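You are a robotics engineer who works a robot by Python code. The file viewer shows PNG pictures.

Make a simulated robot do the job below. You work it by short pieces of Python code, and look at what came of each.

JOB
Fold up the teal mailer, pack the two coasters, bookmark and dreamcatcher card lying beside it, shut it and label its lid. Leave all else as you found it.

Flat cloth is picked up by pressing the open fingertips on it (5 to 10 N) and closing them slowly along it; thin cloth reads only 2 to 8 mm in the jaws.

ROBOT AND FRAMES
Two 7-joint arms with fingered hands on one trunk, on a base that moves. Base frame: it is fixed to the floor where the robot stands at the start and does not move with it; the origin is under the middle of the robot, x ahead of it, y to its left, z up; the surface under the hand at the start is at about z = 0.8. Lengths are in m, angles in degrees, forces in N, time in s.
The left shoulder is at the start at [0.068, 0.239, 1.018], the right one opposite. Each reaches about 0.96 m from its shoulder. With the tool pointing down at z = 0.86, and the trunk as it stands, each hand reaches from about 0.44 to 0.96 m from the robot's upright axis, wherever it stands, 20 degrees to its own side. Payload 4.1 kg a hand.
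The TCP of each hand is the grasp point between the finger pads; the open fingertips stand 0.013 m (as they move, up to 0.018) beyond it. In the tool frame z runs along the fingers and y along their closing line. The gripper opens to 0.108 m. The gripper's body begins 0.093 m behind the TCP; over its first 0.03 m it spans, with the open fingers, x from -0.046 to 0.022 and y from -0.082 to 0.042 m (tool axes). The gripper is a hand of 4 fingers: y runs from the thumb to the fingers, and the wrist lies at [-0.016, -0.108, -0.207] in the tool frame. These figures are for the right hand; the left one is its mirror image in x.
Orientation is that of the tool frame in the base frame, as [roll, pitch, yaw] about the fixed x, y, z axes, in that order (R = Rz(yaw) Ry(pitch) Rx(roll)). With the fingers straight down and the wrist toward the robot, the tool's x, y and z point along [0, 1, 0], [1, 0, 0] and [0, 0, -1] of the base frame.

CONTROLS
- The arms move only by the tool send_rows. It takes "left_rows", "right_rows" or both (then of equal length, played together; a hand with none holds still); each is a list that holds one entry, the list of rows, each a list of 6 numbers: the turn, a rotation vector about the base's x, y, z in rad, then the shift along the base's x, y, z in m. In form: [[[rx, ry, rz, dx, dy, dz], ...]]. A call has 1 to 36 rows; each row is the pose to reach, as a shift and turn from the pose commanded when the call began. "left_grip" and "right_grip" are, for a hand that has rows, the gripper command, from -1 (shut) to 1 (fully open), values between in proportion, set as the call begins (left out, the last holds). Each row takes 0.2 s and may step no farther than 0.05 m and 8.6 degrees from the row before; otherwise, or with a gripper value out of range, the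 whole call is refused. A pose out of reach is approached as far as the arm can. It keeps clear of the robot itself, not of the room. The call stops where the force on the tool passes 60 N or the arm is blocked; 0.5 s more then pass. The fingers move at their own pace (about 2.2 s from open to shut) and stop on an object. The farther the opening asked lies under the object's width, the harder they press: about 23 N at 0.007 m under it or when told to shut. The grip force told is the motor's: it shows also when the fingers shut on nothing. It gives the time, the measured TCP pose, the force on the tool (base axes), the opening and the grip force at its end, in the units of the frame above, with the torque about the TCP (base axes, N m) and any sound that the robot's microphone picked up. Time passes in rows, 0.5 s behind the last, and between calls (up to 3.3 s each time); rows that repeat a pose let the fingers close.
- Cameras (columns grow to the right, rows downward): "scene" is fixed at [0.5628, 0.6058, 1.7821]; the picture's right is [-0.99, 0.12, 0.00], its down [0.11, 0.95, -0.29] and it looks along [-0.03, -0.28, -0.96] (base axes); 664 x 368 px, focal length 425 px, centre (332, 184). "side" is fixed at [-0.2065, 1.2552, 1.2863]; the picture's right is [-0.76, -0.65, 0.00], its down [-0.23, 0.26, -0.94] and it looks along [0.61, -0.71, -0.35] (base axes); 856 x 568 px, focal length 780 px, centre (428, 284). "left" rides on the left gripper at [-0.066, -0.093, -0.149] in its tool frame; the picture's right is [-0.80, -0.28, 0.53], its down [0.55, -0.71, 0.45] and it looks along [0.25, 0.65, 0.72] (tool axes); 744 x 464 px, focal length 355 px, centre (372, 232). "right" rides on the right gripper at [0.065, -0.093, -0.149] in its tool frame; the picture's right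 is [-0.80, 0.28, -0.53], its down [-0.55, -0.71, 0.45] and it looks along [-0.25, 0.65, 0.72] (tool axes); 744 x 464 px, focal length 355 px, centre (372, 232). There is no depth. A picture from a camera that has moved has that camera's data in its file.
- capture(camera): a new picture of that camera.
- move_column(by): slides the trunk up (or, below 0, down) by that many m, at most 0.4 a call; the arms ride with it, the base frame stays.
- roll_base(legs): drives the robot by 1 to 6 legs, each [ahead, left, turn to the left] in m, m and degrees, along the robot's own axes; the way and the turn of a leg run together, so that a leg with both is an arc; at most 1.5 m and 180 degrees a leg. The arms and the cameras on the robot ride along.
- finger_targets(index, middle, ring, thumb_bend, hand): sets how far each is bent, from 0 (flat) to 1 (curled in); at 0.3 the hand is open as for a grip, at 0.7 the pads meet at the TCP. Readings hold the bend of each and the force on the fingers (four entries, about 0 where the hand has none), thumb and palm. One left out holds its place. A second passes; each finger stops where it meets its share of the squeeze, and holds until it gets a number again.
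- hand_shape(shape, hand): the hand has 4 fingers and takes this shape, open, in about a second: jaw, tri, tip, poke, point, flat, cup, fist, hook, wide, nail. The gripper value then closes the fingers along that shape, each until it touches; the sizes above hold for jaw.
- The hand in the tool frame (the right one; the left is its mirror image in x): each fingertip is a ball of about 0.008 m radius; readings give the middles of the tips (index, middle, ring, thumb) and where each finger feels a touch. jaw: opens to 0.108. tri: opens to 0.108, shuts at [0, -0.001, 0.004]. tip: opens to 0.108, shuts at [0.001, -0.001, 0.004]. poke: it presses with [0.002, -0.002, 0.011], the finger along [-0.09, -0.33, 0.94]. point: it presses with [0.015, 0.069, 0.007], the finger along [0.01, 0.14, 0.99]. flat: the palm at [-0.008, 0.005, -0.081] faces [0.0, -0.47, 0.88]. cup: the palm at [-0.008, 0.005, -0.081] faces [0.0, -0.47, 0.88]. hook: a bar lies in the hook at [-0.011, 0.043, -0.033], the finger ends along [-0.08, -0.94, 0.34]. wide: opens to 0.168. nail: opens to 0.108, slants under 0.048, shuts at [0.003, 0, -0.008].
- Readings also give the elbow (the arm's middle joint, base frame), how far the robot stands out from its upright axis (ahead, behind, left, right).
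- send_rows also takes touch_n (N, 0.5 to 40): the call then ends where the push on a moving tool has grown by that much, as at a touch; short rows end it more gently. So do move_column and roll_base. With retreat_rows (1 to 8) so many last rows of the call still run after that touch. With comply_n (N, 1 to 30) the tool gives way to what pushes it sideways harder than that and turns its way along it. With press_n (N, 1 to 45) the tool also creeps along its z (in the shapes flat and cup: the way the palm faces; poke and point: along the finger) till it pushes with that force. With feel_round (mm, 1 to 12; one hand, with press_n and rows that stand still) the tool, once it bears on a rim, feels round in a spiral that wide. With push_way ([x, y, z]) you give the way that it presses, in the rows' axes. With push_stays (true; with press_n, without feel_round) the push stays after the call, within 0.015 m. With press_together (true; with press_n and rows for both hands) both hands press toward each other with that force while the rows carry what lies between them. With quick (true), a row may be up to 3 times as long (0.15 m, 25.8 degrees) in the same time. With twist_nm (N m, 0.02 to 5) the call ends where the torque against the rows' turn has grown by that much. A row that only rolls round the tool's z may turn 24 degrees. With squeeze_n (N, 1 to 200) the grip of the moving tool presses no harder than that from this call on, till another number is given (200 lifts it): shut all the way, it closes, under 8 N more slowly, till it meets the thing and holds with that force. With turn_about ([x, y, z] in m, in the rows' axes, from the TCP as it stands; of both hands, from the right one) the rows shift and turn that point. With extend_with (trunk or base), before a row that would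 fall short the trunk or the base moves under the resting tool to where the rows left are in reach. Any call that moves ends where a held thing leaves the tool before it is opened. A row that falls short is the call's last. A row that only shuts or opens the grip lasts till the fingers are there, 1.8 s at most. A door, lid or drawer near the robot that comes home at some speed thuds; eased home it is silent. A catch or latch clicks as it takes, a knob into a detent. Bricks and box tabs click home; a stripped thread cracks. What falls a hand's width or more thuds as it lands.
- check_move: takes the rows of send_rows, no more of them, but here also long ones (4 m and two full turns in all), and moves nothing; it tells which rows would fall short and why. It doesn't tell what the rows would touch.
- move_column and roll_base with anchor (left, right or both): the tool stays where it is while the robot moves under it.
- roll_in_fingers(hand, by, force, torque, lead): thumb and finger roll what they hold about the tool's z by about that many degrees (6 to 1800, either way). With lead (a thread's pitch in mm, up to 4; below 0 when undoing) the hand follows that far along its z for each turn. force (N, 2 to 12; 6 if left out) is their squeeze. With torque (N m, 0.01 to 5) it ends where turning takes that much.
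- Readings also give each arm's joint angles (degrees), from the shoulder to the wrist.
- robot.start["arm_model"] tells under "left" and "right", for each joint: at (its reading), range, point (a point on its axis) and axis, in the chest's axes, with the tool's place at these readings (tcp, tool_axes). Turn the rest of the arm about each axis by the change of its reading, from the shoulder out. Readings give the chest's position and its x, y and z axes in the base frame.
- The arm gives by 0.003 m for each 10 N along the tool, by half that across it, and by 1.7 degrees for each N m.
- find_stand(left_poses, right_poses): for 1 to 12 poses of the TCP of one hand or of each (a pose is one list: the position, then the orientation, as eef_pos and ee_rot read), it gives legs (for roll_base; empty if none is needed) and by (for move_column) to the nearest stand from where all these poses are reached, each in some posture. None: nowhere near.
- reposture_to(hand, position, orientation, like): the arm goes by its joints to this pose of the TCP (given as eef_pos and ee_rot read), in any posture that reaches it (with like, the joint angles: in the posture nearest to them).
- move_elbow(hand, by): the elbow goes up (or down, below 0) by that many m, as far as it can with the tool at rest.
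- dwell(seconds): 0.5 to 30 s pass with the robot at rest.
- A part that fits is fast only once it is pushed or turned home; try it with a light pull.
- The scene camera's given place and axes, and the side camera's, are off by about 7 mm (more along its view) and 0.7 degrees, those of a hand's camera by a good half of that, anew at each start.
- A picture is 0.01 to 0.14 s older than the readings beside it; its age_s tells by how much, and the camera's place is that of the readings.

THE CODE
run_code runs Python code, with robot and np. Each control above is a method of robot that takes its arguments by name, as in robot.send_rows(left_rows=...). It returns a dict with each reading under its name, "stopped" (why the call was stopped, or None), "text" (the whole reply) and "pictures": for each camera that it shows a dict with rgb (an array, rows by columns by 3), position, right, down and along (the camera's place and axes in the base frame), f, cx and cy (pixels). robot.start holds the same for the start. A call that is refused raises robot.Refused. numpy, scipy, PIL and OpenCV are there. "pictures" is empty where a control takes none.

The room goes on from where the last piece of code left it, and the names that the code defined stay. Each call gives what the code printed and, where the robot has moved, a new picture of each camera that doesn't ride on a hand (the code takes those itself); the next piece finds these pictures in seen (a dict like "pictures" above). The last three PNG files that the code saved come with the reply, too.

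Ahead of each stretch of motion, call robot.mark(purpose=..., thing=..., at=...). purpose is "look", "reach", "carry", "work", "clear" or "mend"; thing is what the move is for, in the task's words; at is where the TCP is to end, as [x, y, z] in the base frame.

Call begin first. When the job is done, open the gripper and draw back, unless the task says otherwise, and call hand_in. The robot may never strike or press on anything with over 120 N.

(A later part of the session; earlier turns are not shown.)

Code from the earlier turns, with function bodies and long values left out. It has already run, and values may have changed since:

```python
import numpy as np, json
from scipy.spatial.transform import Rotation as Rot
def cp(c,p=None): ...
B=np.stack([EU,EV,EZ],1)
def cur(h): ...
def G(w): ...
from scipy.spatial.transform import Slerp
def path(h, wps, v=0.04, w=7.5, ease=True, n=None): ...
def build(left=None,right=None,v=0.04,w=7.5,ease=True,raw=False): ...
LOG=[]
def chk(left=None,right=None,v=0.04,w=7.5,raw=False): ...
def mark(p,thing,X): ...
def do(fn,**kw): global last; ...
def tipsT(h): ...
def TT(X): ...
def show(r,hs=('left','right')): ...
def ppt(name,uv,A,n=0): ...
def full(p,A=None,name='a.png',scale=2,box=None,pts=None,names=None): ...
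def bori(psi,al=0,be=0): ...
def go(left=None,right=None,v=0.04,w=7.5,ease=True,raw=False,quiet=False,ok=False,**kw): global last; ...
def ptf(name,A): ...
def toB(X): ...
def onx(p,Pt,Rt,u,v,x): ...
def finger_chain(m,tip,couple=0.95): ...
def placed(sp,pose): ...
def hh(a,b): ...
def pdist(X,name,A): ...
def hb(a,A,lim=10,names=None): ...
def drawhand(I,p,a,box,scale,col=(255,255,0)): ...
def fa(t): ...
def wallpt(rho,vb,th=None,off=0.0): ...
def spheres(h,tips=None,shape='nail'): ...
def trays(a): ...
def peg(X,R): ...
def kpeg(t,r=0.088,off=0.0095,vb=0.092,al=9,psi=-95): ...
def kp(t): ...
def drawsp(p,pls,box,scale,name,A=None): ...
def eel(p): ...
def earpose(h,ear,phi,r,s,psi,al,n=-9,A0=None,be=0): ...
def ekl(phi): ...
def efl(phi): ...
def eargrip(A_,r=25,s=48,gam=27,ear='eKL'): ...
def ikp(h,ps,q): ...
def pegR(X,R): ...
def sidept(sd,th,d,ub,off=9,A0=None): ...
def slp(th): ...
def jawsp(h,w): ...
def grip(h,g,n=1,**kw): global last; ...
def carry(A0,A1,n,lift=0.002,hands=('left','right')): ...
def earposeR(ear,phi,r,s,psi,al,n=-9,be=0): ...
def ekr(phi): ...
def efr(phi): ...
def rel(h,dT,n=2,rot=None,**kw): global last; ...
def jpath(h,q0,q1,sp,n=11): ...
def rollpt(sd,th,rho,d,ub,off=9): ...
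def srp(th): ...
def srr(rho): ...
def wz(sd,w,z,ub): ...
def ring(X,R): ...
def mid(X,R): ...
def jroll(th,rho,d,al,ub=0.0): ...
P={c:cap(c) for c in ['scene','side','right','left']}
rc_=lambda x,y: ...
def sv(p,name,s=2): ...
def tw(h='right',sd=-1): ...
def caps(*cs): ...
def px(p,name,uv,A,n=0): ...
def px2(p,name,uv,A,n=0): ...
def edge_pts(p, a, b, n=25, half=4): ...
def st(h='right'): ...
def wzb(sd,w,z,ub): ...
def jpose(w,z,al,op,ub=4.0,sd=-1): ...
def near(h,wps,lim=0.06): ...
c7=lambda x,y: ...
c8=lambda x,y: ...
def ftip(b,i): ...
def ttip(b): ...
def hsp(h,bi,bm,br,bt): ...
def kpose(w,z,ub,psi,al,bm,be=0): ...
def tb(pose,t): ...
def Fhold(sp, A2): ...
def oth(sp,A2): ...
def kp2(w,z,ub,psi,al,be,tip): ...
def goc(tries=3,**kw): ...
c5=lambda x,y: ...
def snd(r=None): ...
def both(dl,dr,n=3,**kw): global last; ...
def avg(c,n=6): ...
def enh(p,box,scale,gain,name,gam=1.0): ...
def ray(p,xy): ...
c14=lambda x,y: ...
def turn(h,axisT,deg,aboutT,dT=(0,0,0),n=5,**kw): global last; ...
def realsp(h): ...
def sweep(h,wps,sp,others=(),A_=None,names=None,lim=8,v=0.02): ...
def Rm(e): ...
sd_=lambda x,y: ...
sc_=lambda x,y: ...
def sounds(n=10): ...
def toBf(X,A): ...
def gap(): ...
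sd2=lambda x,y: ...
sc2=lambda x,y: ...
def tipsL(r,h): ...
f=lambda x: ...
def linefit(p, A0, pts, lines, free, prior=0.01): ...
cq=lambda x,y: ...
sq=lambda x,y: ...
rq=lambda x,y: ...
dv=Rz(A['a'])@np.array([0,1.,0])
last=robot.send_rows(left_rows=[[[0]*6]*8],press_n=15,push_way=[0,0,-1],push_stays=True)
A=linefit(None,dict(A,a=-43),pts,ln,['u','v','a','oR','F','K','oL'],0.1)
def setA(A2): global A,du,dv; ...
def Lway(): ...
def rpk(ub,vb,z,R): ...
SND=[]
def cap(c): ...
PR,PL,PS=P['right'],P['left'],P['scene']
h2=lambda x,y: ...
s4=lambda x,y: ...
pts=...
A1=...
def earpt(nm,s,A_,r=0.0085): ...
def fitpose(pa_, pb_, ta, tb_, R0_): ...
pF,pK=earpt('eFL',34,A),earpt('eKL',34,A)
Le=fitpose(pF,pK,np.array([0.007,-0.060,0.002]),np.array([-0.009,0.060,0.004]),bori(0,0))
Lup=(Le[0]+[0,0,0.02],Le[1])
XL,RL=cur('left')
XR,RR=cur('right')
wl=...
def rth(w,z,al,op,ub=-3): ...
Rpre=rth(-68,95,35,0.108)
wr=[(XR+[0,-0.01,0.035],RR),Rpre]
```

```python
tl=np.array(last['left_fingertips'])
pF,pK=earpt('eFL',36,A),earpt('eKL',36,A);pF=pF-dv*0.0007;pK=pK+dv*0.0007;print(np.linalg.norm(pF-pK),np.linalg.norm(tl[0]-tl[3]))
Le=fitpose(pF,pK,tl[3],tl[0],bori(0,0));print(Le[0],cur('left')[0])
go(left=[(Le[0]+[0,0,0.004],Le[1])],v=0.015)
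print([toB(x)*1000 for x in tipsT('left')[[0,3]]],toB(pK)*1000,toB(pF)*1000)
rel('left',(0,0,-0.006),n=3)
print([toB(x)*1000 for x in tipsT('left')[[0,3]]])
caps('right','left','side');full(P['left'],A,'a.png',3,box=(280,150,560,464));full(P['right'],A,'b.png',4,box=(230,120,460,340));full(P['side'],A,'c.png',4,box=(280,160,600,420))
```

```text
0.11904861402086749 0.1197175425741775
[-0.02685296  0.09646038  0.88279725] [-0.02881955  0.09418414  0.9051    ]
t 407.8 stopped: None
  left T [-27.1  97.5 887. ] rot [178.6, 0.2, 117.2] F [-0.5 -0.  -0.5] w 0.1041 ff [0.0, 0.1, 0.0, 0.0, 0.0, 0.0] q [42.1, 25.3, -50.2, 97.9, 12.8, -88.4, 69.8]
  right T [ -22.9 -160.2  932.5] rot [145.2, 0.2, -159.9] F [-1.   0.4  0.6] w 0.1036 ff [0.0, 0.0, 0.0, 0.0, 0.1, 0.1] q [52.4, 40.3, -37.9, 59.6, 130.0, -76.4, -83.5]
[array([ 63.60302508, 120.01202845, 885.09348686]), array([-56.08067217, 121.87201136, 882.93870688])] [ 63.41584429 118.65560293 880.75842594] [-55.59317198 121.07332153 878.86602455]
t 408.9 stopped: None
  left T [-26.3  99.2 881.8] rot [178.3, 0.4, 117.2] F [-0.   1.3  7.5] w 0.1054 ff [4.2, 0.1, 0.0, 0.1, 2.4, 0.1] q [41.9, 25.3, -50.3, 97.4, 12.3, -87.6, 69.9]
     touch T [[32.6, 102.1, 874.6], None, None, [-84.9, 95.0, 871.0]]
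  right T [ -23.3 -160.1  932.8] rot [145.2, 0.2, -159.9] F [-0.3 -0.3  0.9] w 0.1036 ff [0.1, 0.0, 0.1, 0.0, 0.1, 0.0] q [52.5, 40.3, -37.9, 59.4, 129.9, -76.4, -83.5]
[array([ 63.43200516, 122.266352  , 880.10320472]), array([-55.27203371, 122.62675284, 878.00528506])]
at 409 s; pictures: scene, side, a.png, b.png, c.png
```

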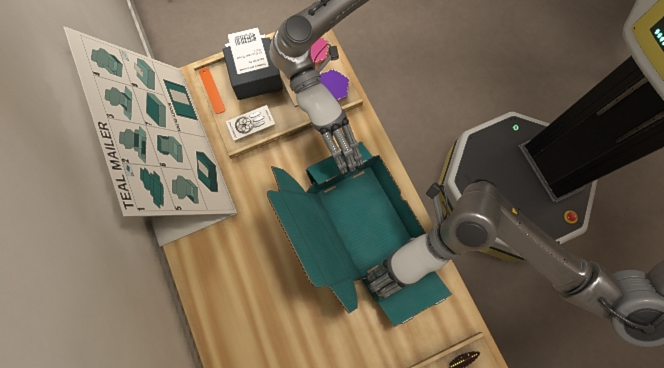

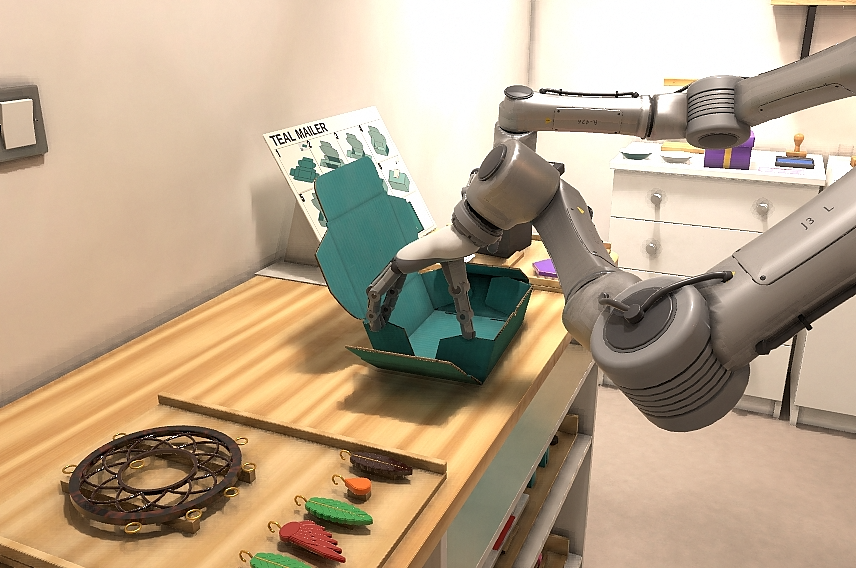

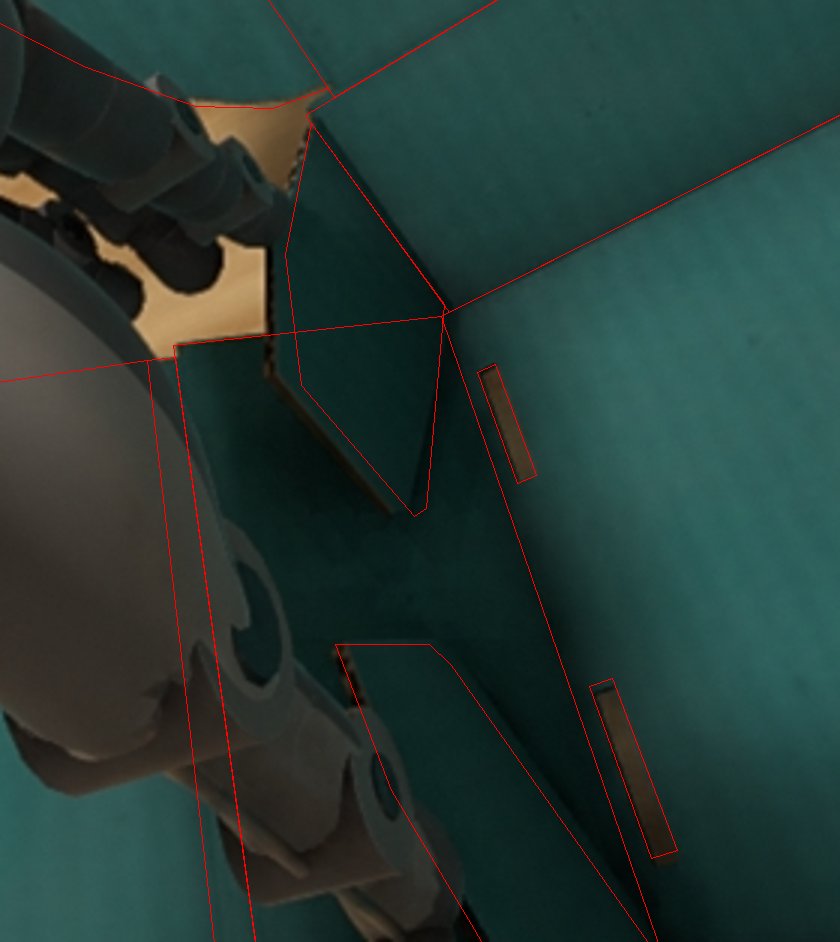

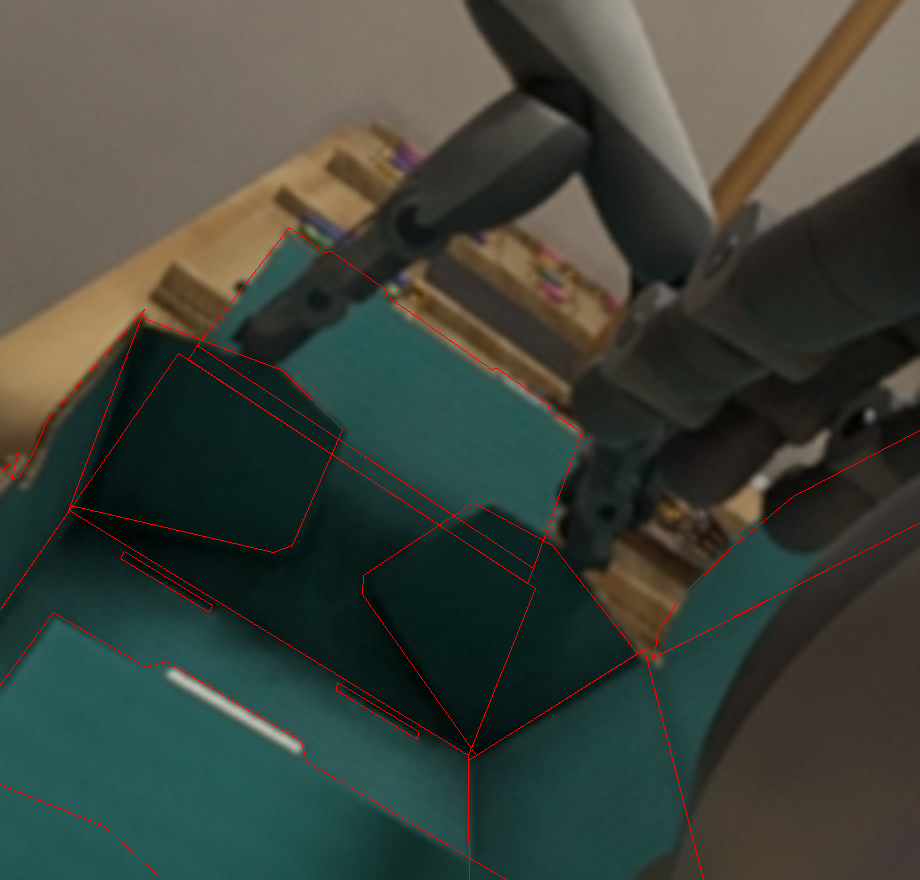

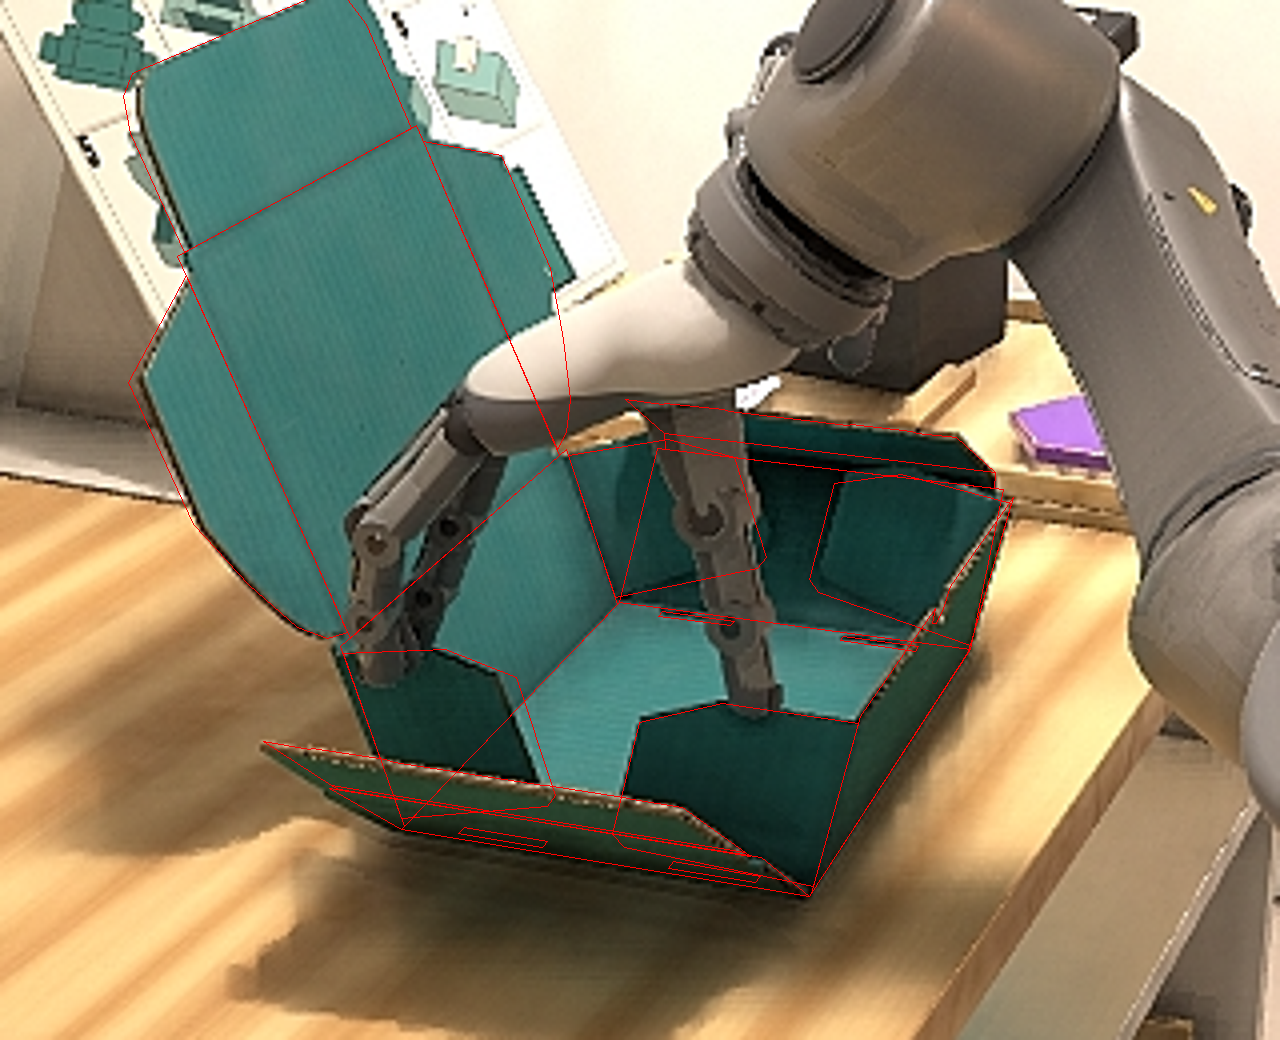

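```python
A3=dict(A,F=86.5,K=86.5,eFL=85,eKL=85,lid=-2)
qF,qK=earpt('eFL',36,A3),earpt('eKL',36,A3);print(toB(qF)*1000,toB(qK)*1000)
c0=(earpt('eFL',36,A)+earpt('eKL',36,A))/2;c1=(qF+qK)/2;d=c1-c0;print(d)
op=np.linalg.norm(qF-qK)+0.005-0.0155;print(op)
mark('work','teal mailer front and back walls',cur('left')[0]+d)
dd=d+np.array([0,0,-0.001])
rows=[[0,0,0]+[float(x) for x in B@(dd*s)] for s in (0.35,0.7,1,1)]
last=robot.send_rows(left_rows=[rows],left_grip=G(op));LOG.append(last);show(last)
print([toB(x)*1000 for x in tipsT('left')[[0,3]]])
caps('right','left','side');full(P['left'],A3,'a.png',2);full(P['right'],A3,'b.png',2);full(P['side'],A3,'c.png',4,box=(280,160,600,420))
```

```text
[-42.03766731 113.6871309  875.14356588] [ 42.03766731 113.6871309  875.14356588]
[-0.00353677 -0.00639916 -0.00466866]
0.07357533462987004
t 410.3 stopped: None
  left T [-27.3  92.7 875.8] rot [177.8, 0.6, 117.2] F [1.7 0.5 6.5] w 0.05 ff [6.2, 0.1, 0.1, 0.0, 0.0, 0.1] q [41.3, 24.6, -51.0, 97.1, 10.9, -87.1, 70.6]
     touch T [[11.9, 88.0, 865.0], None, None, None]
  right T [ -22.4 -160.   932.2] rot [145.2, 0.1, -159.9] F [-0.3  0.2  0.2] w 0.1036 ff [0.1, 0.0, 0.0, 0.1, 0.0, 0.0] q [52.5, 40.2, -37.9, 59.3, 129.9, -76.5, -83.5]
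[array([ 38.53133617, 114.0889247 , 872.8290107 ]), array([-15.25392182, 115.52852644, 874.80475603])]
at 411 s; pictures: scene, side, a.png, b.png, c.png
```

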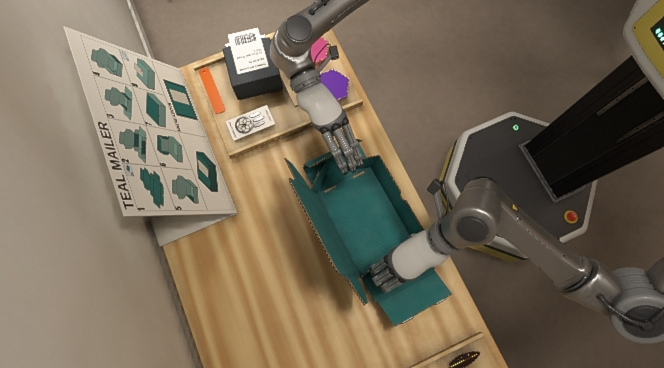

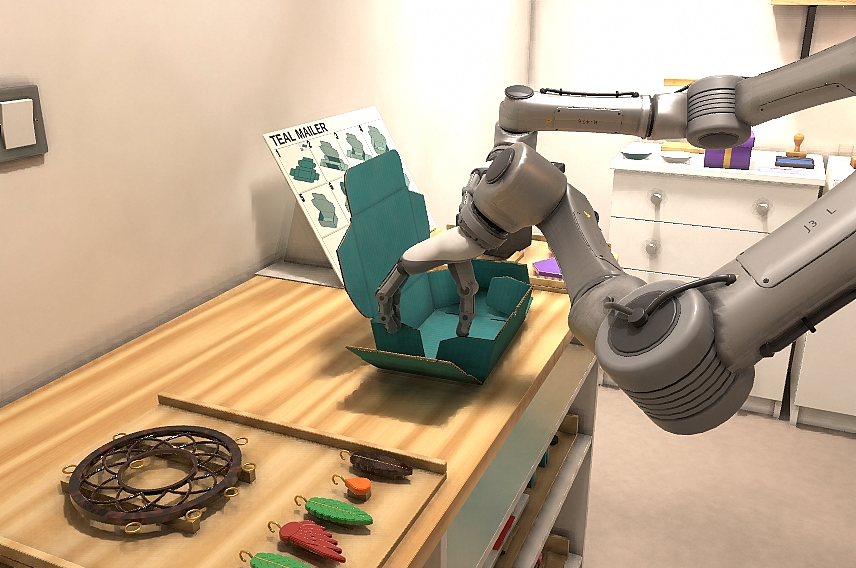

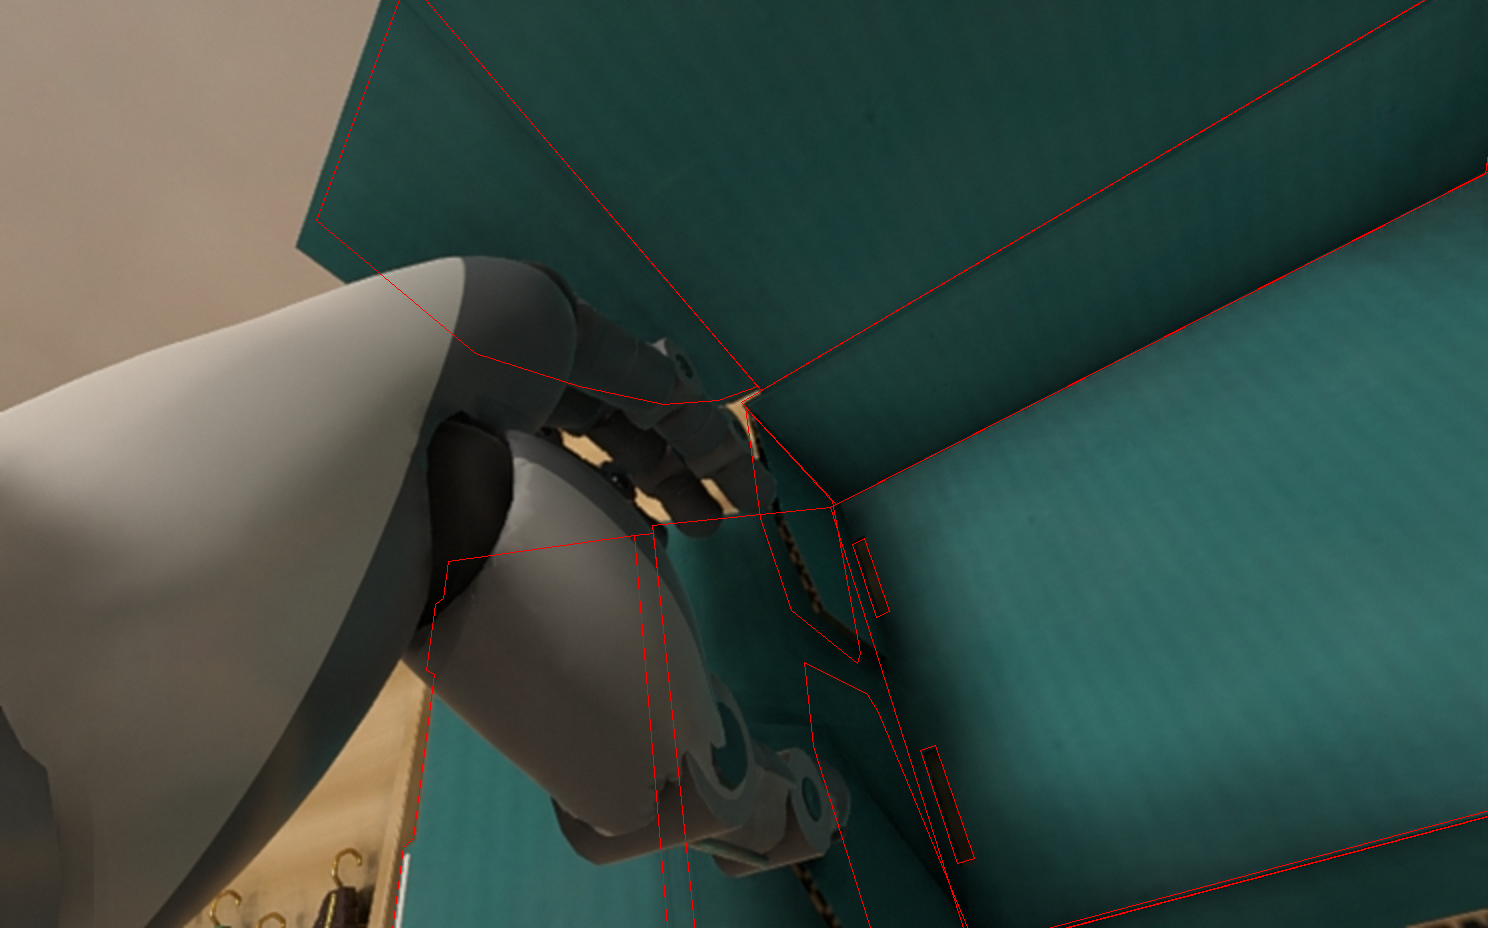

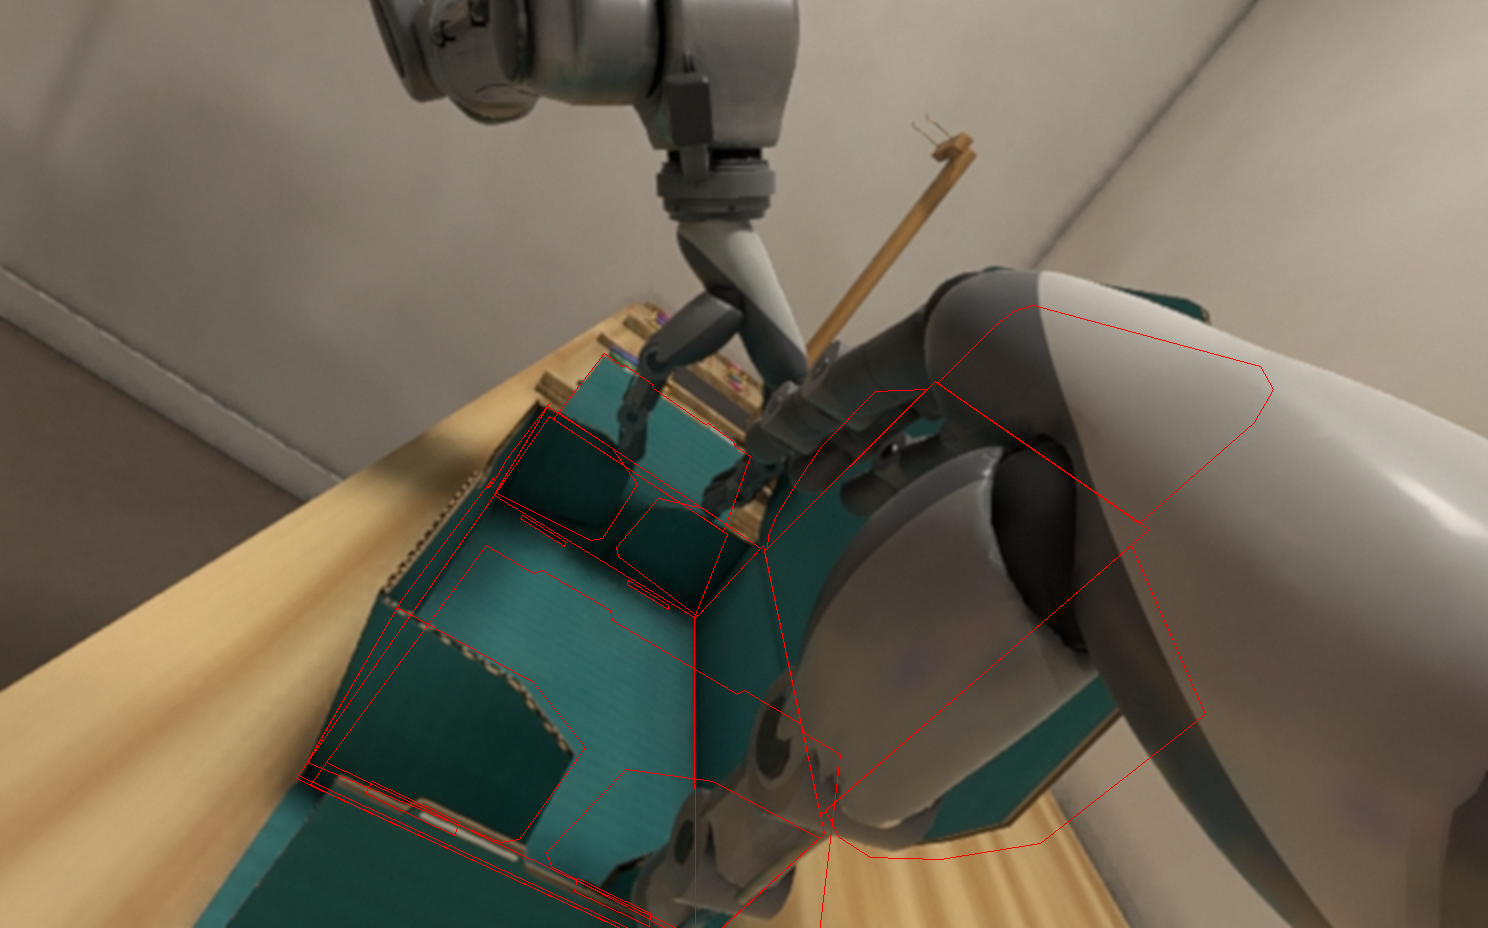

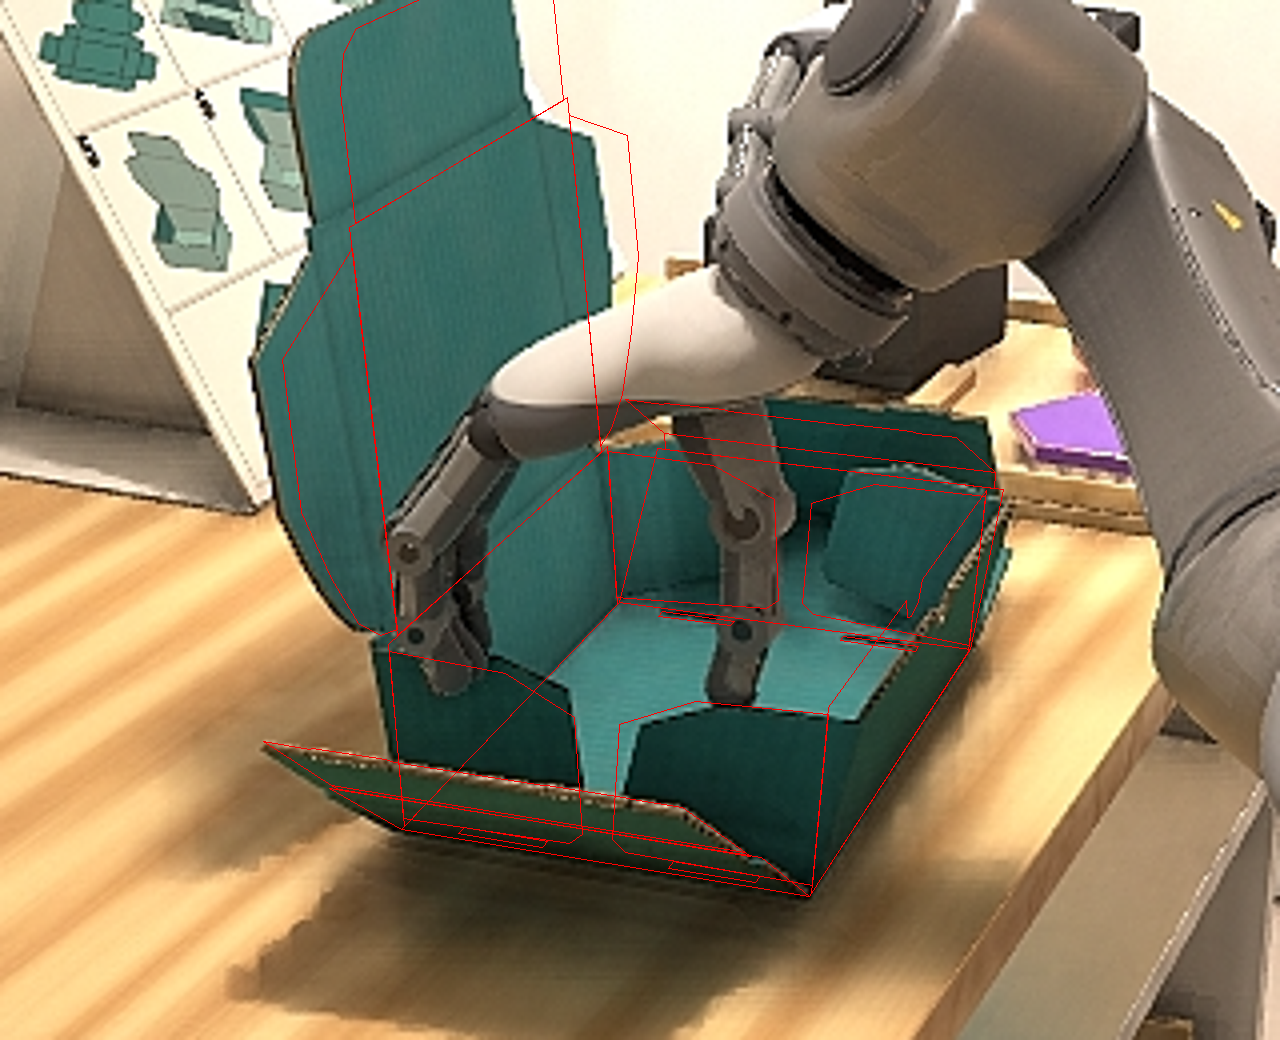

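```python
mark('mend','teal mailer back wall',cur('left')[0]-dd)
rows=[[0,0,0]+[float(x) for x in B@(-(dd+dv*0.002)*s)] for s in (0.35,0.7,1,1)]
last=robot.send_rows(left_rows=[rows],left_grip=G(0.104));LOG.append(last);show(last)
print([toB(x)*1000 for x in tipsT('left')[[0,3]]])
caps('right','left','side');full(P['left'],A,'a.png',2);full(P['right'],A,'b.png',2);full(P['side'],A,'c.png',4,box=(280,160,600,420))
```

```text
t 412.6 stopped: None
  left T [-25.7  97.3 880.8] rot [178.1, 0.4, 117.1] F [0.1 0.2 5. ] w 0.1043 ff [3.6, 0.1, 0.0, 0.0, 0.4, 0.1] q [41.7, 24.9, -50.4, 97.2, 11.8, -87.5, 70.0]
     touch T [[36.7, 98.9, 873.3], None, None, [-94.1, 99.7, 871.0]]
  right T [ -23.  -160.2  932.8] rot [145.2, 0.2, -159.9] F [-0.6 -0.   0.1] w 0.1036 ff [0.1, 0.1, 0.2, 0.1, 0.0, 0.0] q [52.5, 40.3, -37.9, 59.5, 130.0, -76.4, -83.5]
[array([ 67.83111797, 120.15373444, 880.14182171]), array([-55.92042252, 121.92099835, 876.85807294])]
at 413 s; pictures: scene, side, a.png, b.png, c.png
```

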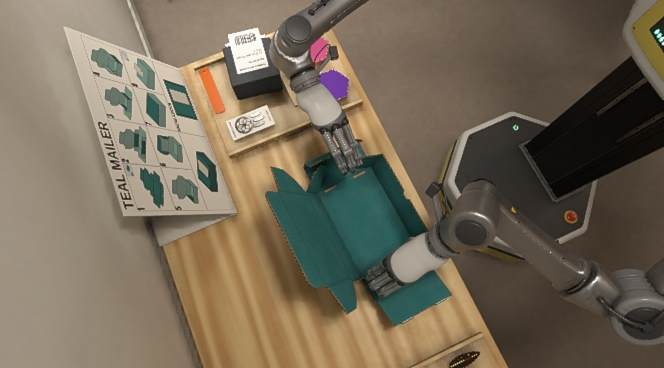

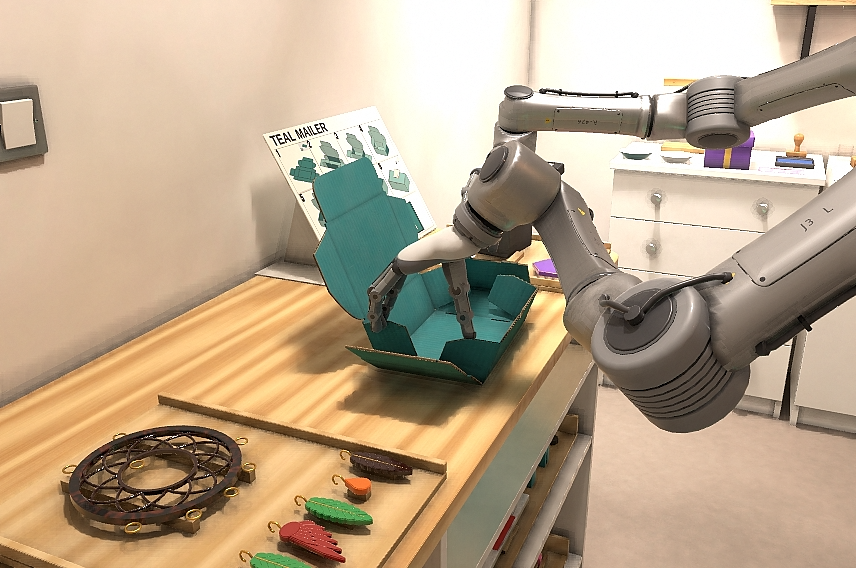

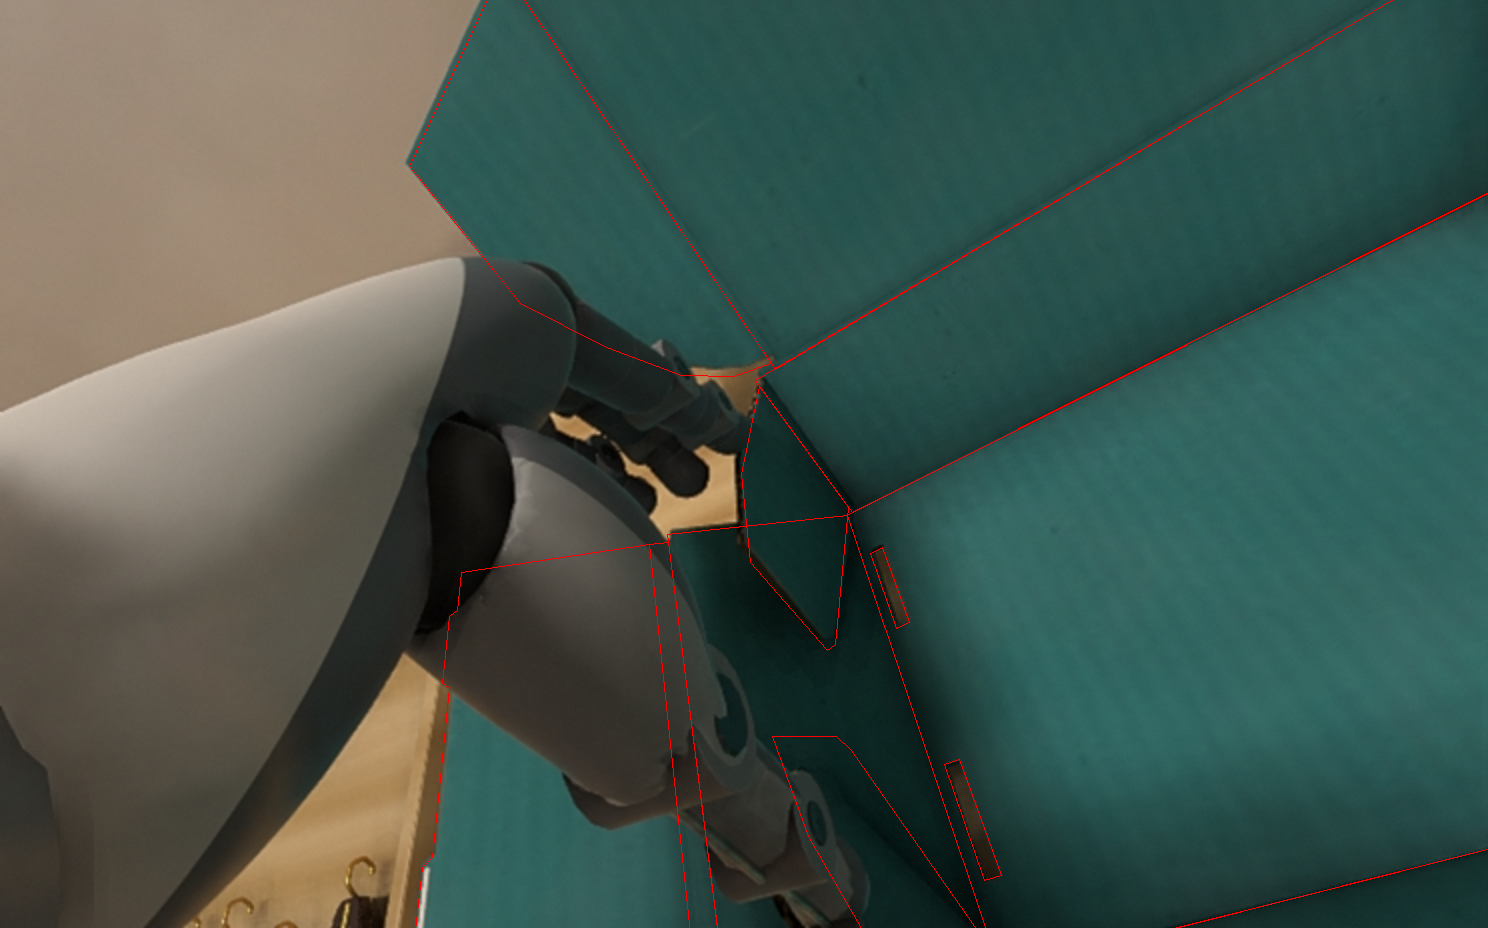

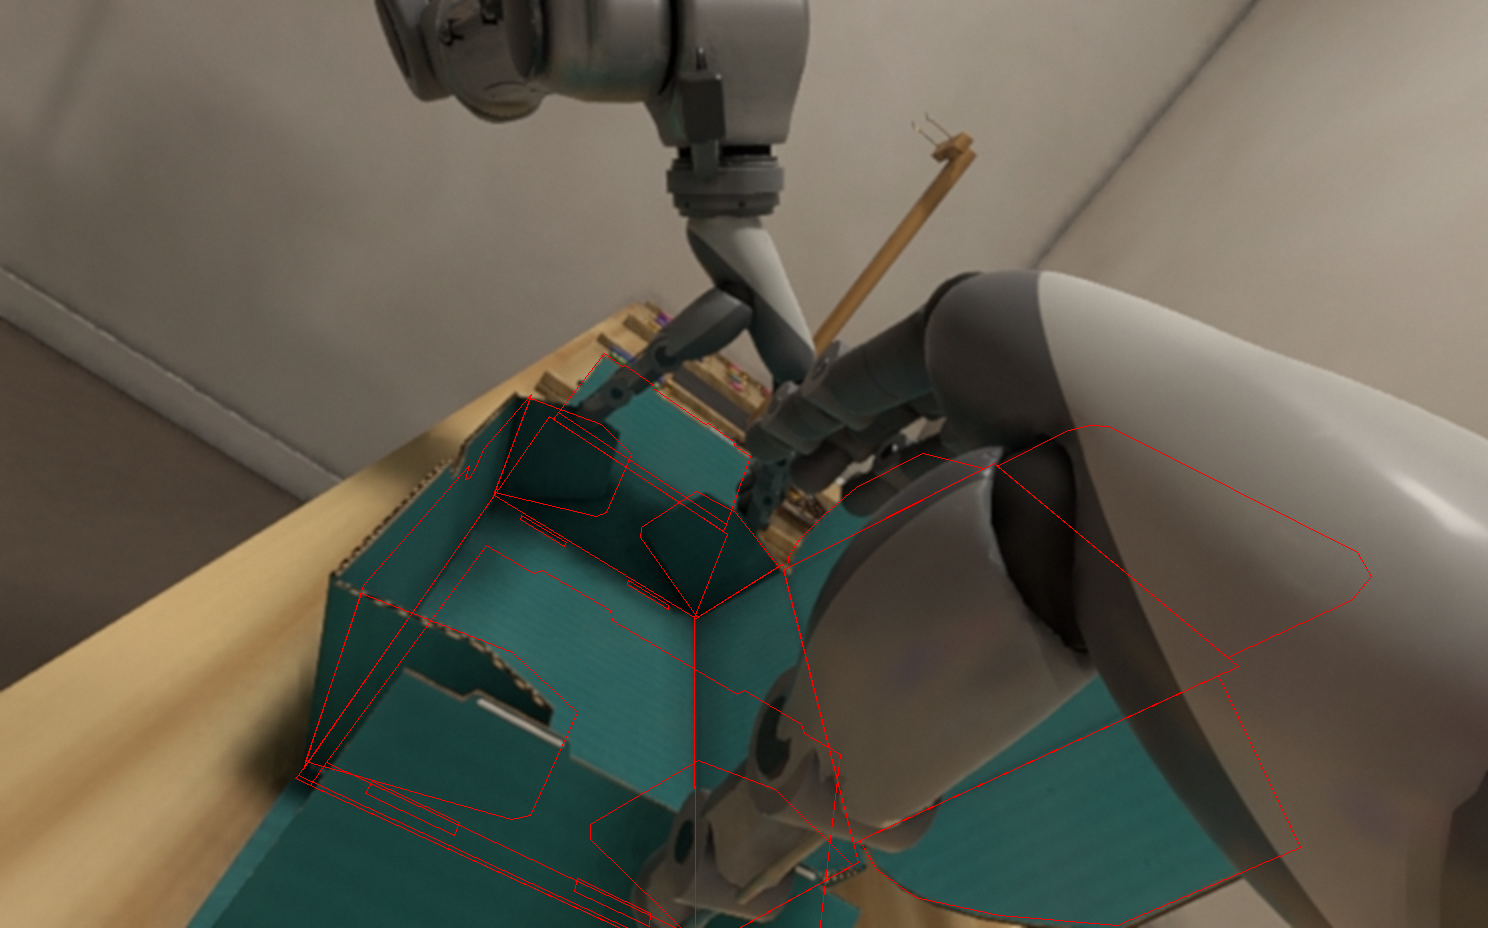

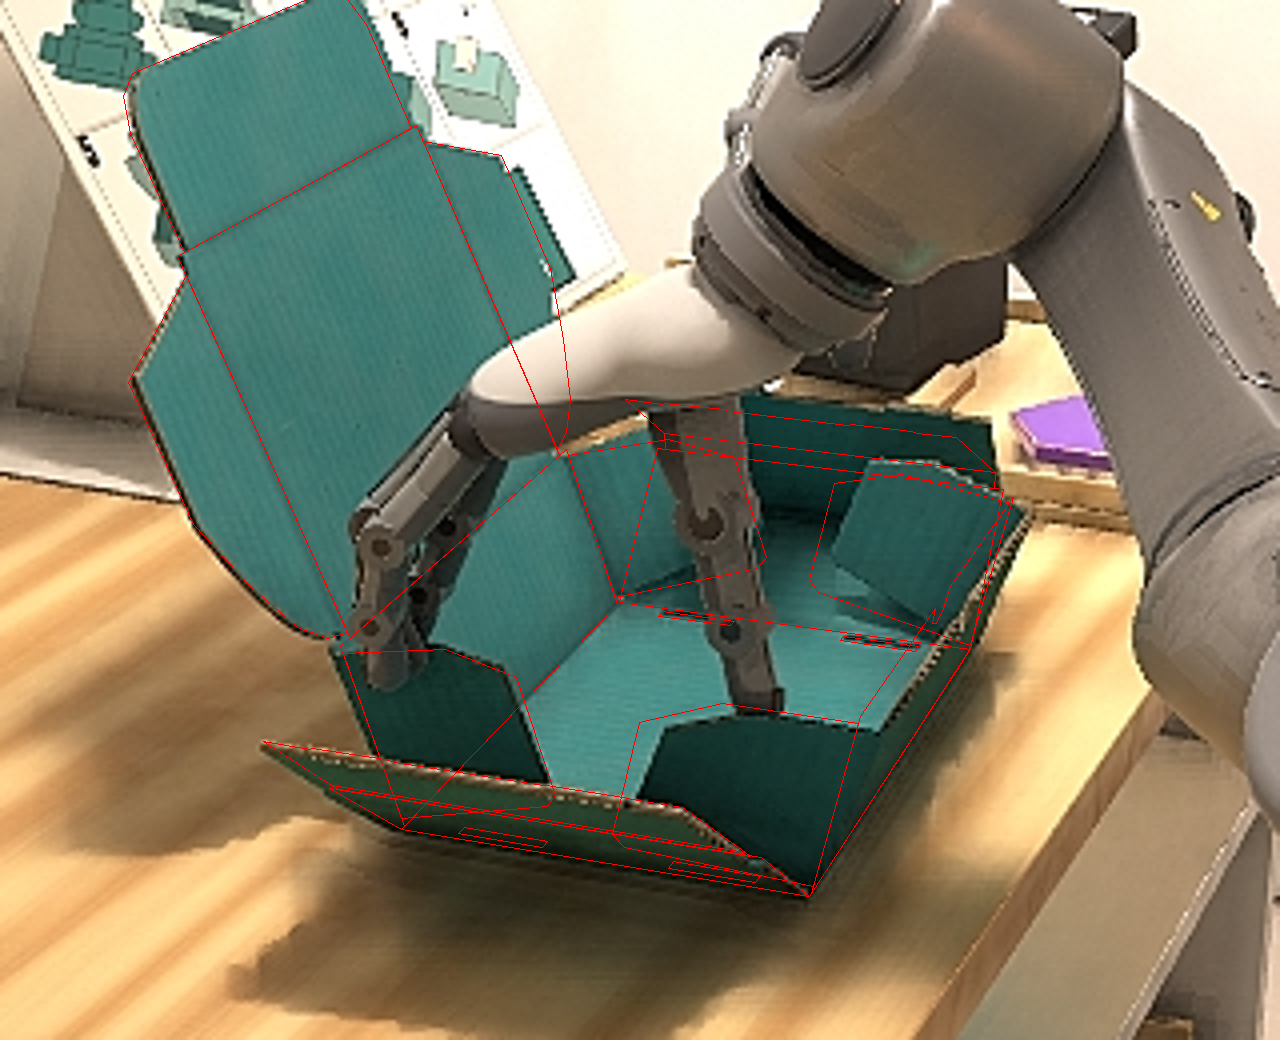

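```python
tr=np.array(last['right_fingertips']);print(tr)
def rth(w,z,al,t=None,ub=-3,sd=-1):
    t=np.array(last[('right' if sd<0 else 'left')+'_fingertips'])[3] if t is None else t
    R=bori(-90*sd,al);return wzb(sd,w,z,ub)-R@t,R
def ws(o,s,off=9.5):
    o=np.radians(o);return -s*np.cos(o)-off*np.sin(o),s*np.sin(o)-off*np.cos(o)
wp=[rth(-84,58,35,ub=0),rth(-74,26,35,ub=0),rth(-58,21,35,ub=0),rth(*ws(42,52),35,ub=0),rth(*ws(55,50),35,ub=0),rth(*ws(68,47),35,ub=0)]
spR=spheres('right',tr,'jaw')
for ps_,o in zip(wp,(34,34,34,42,55,68)):
    s=placed(spR,ps_);print(o,hb(s,dict(A,oR=o,F=70),14),trays(s),hh(s,realsp('left')))
chk(right=wp,v=0.015)
```

```text
[[ 0.0084  0.0609  0.0039]
 [-0.0098  0.0619  0.0032]
 [-0.0267  0.0622 -0.0004]
 [-0.0073 -0.0607  0.0024]]
34 {} {} (166, 'i3', 'cam')
34 {'oR': (12, 't3'), 'tR': (12, 't3')} {} (178, 'i3', 'cam')
34 {'oR': (1, 't3'), 'tR': (1, 't3'), 'iR': (4, 't2')} {} (171, 'm2', 'cam')
42 {'oR': (-3, 't2'), 'tR': (-3, 't2'), 'iR': (-1, 't2')} {} (159, 'm2', 'cam')
55 {'oR': (0, 't3'), 'tR': (0, 't2'), 'iR': (3, 't2')} {} (148, 'i2', 'cam')
68 {'oR': (1, 't3'), 'tR': (5, 't2'), 'iR': (9, 't2')} {} (139, 'i2', 'cam')
rows [10]
every row is in reach
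right fingertips at the last pose, as now bent (base frame): [[0.449, 0.381, 0.91], [0.465, 0.388, 0.91], [0.482, 0.392, 0.913], [0.498, 0.292, 0.841]]
at 413 s; pictures: scene, side
```

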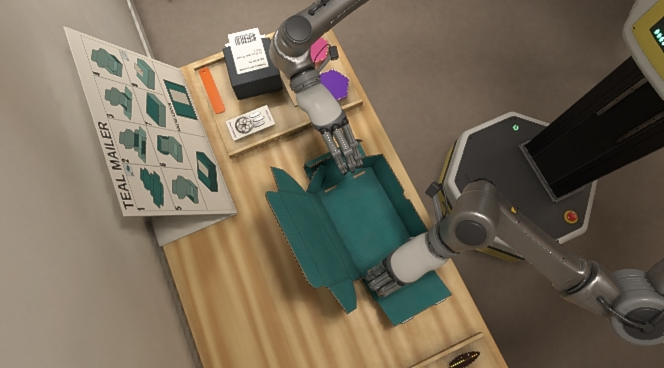

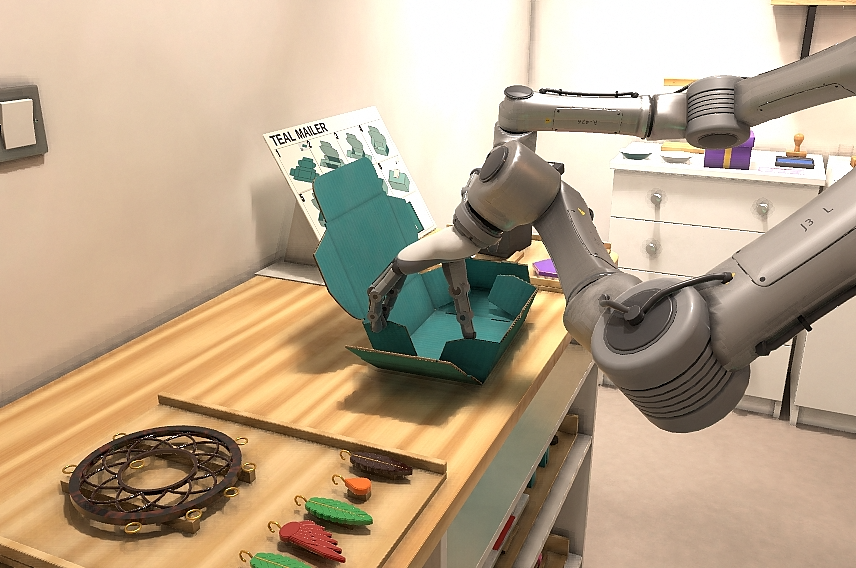

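```python
mark('work','teal mailer right wall',wp[-1][0])
pr=path('right',wp,0.014,7,True)
a=build(None,pr,raw=True);n=len(a['right_rows'][0])
last=robot.send_rows(right_rows=a['right_rows'],left_rows=[[[0,0,0,0,0,-0.0012]]*n]);LOG.append(last);show(last)
A4=dict(A,oR=68,F=70)
caps('right','left','side','scene');full(P['left'],A4,'a.png',2);full(P['right'],A4,'b.png',2);full(P['side'],A4,'c.png',4,box=(280,160,600,420))
```

```text
t 413.3 stopped: stopped in row 2 (left hand): the held thing left the tool; the commanded pose is now the measured one
  left T [-26.3  97.5 882.2] rot [178.0, 0.3, 117.2] F [ 1. -0.  1.] w 0.1034 ff [1.1, 0.0, 0.0, 0.0, 0.0, 0.0] q [41.7, 25.0, -50.4, 97.4, 11.6, -87.5, 70.1]
     touch T [[32.6, 98.8, 874.3], None, None, None]
  right T [ -23.1 -160.   932.3] rot [145.2, 0.2, -159.9] F [ 0.3 -0.3  1.4] w 0.1036 ff [0.0, 0.0, 0.0, 0.0, 0.0, 0.0] q [52.3, 40.3, -37.7, 59.7, 129.7, -76.4, -83.3]
at 413 s; pictures: scene, side, a.png, b.png, c.png
```

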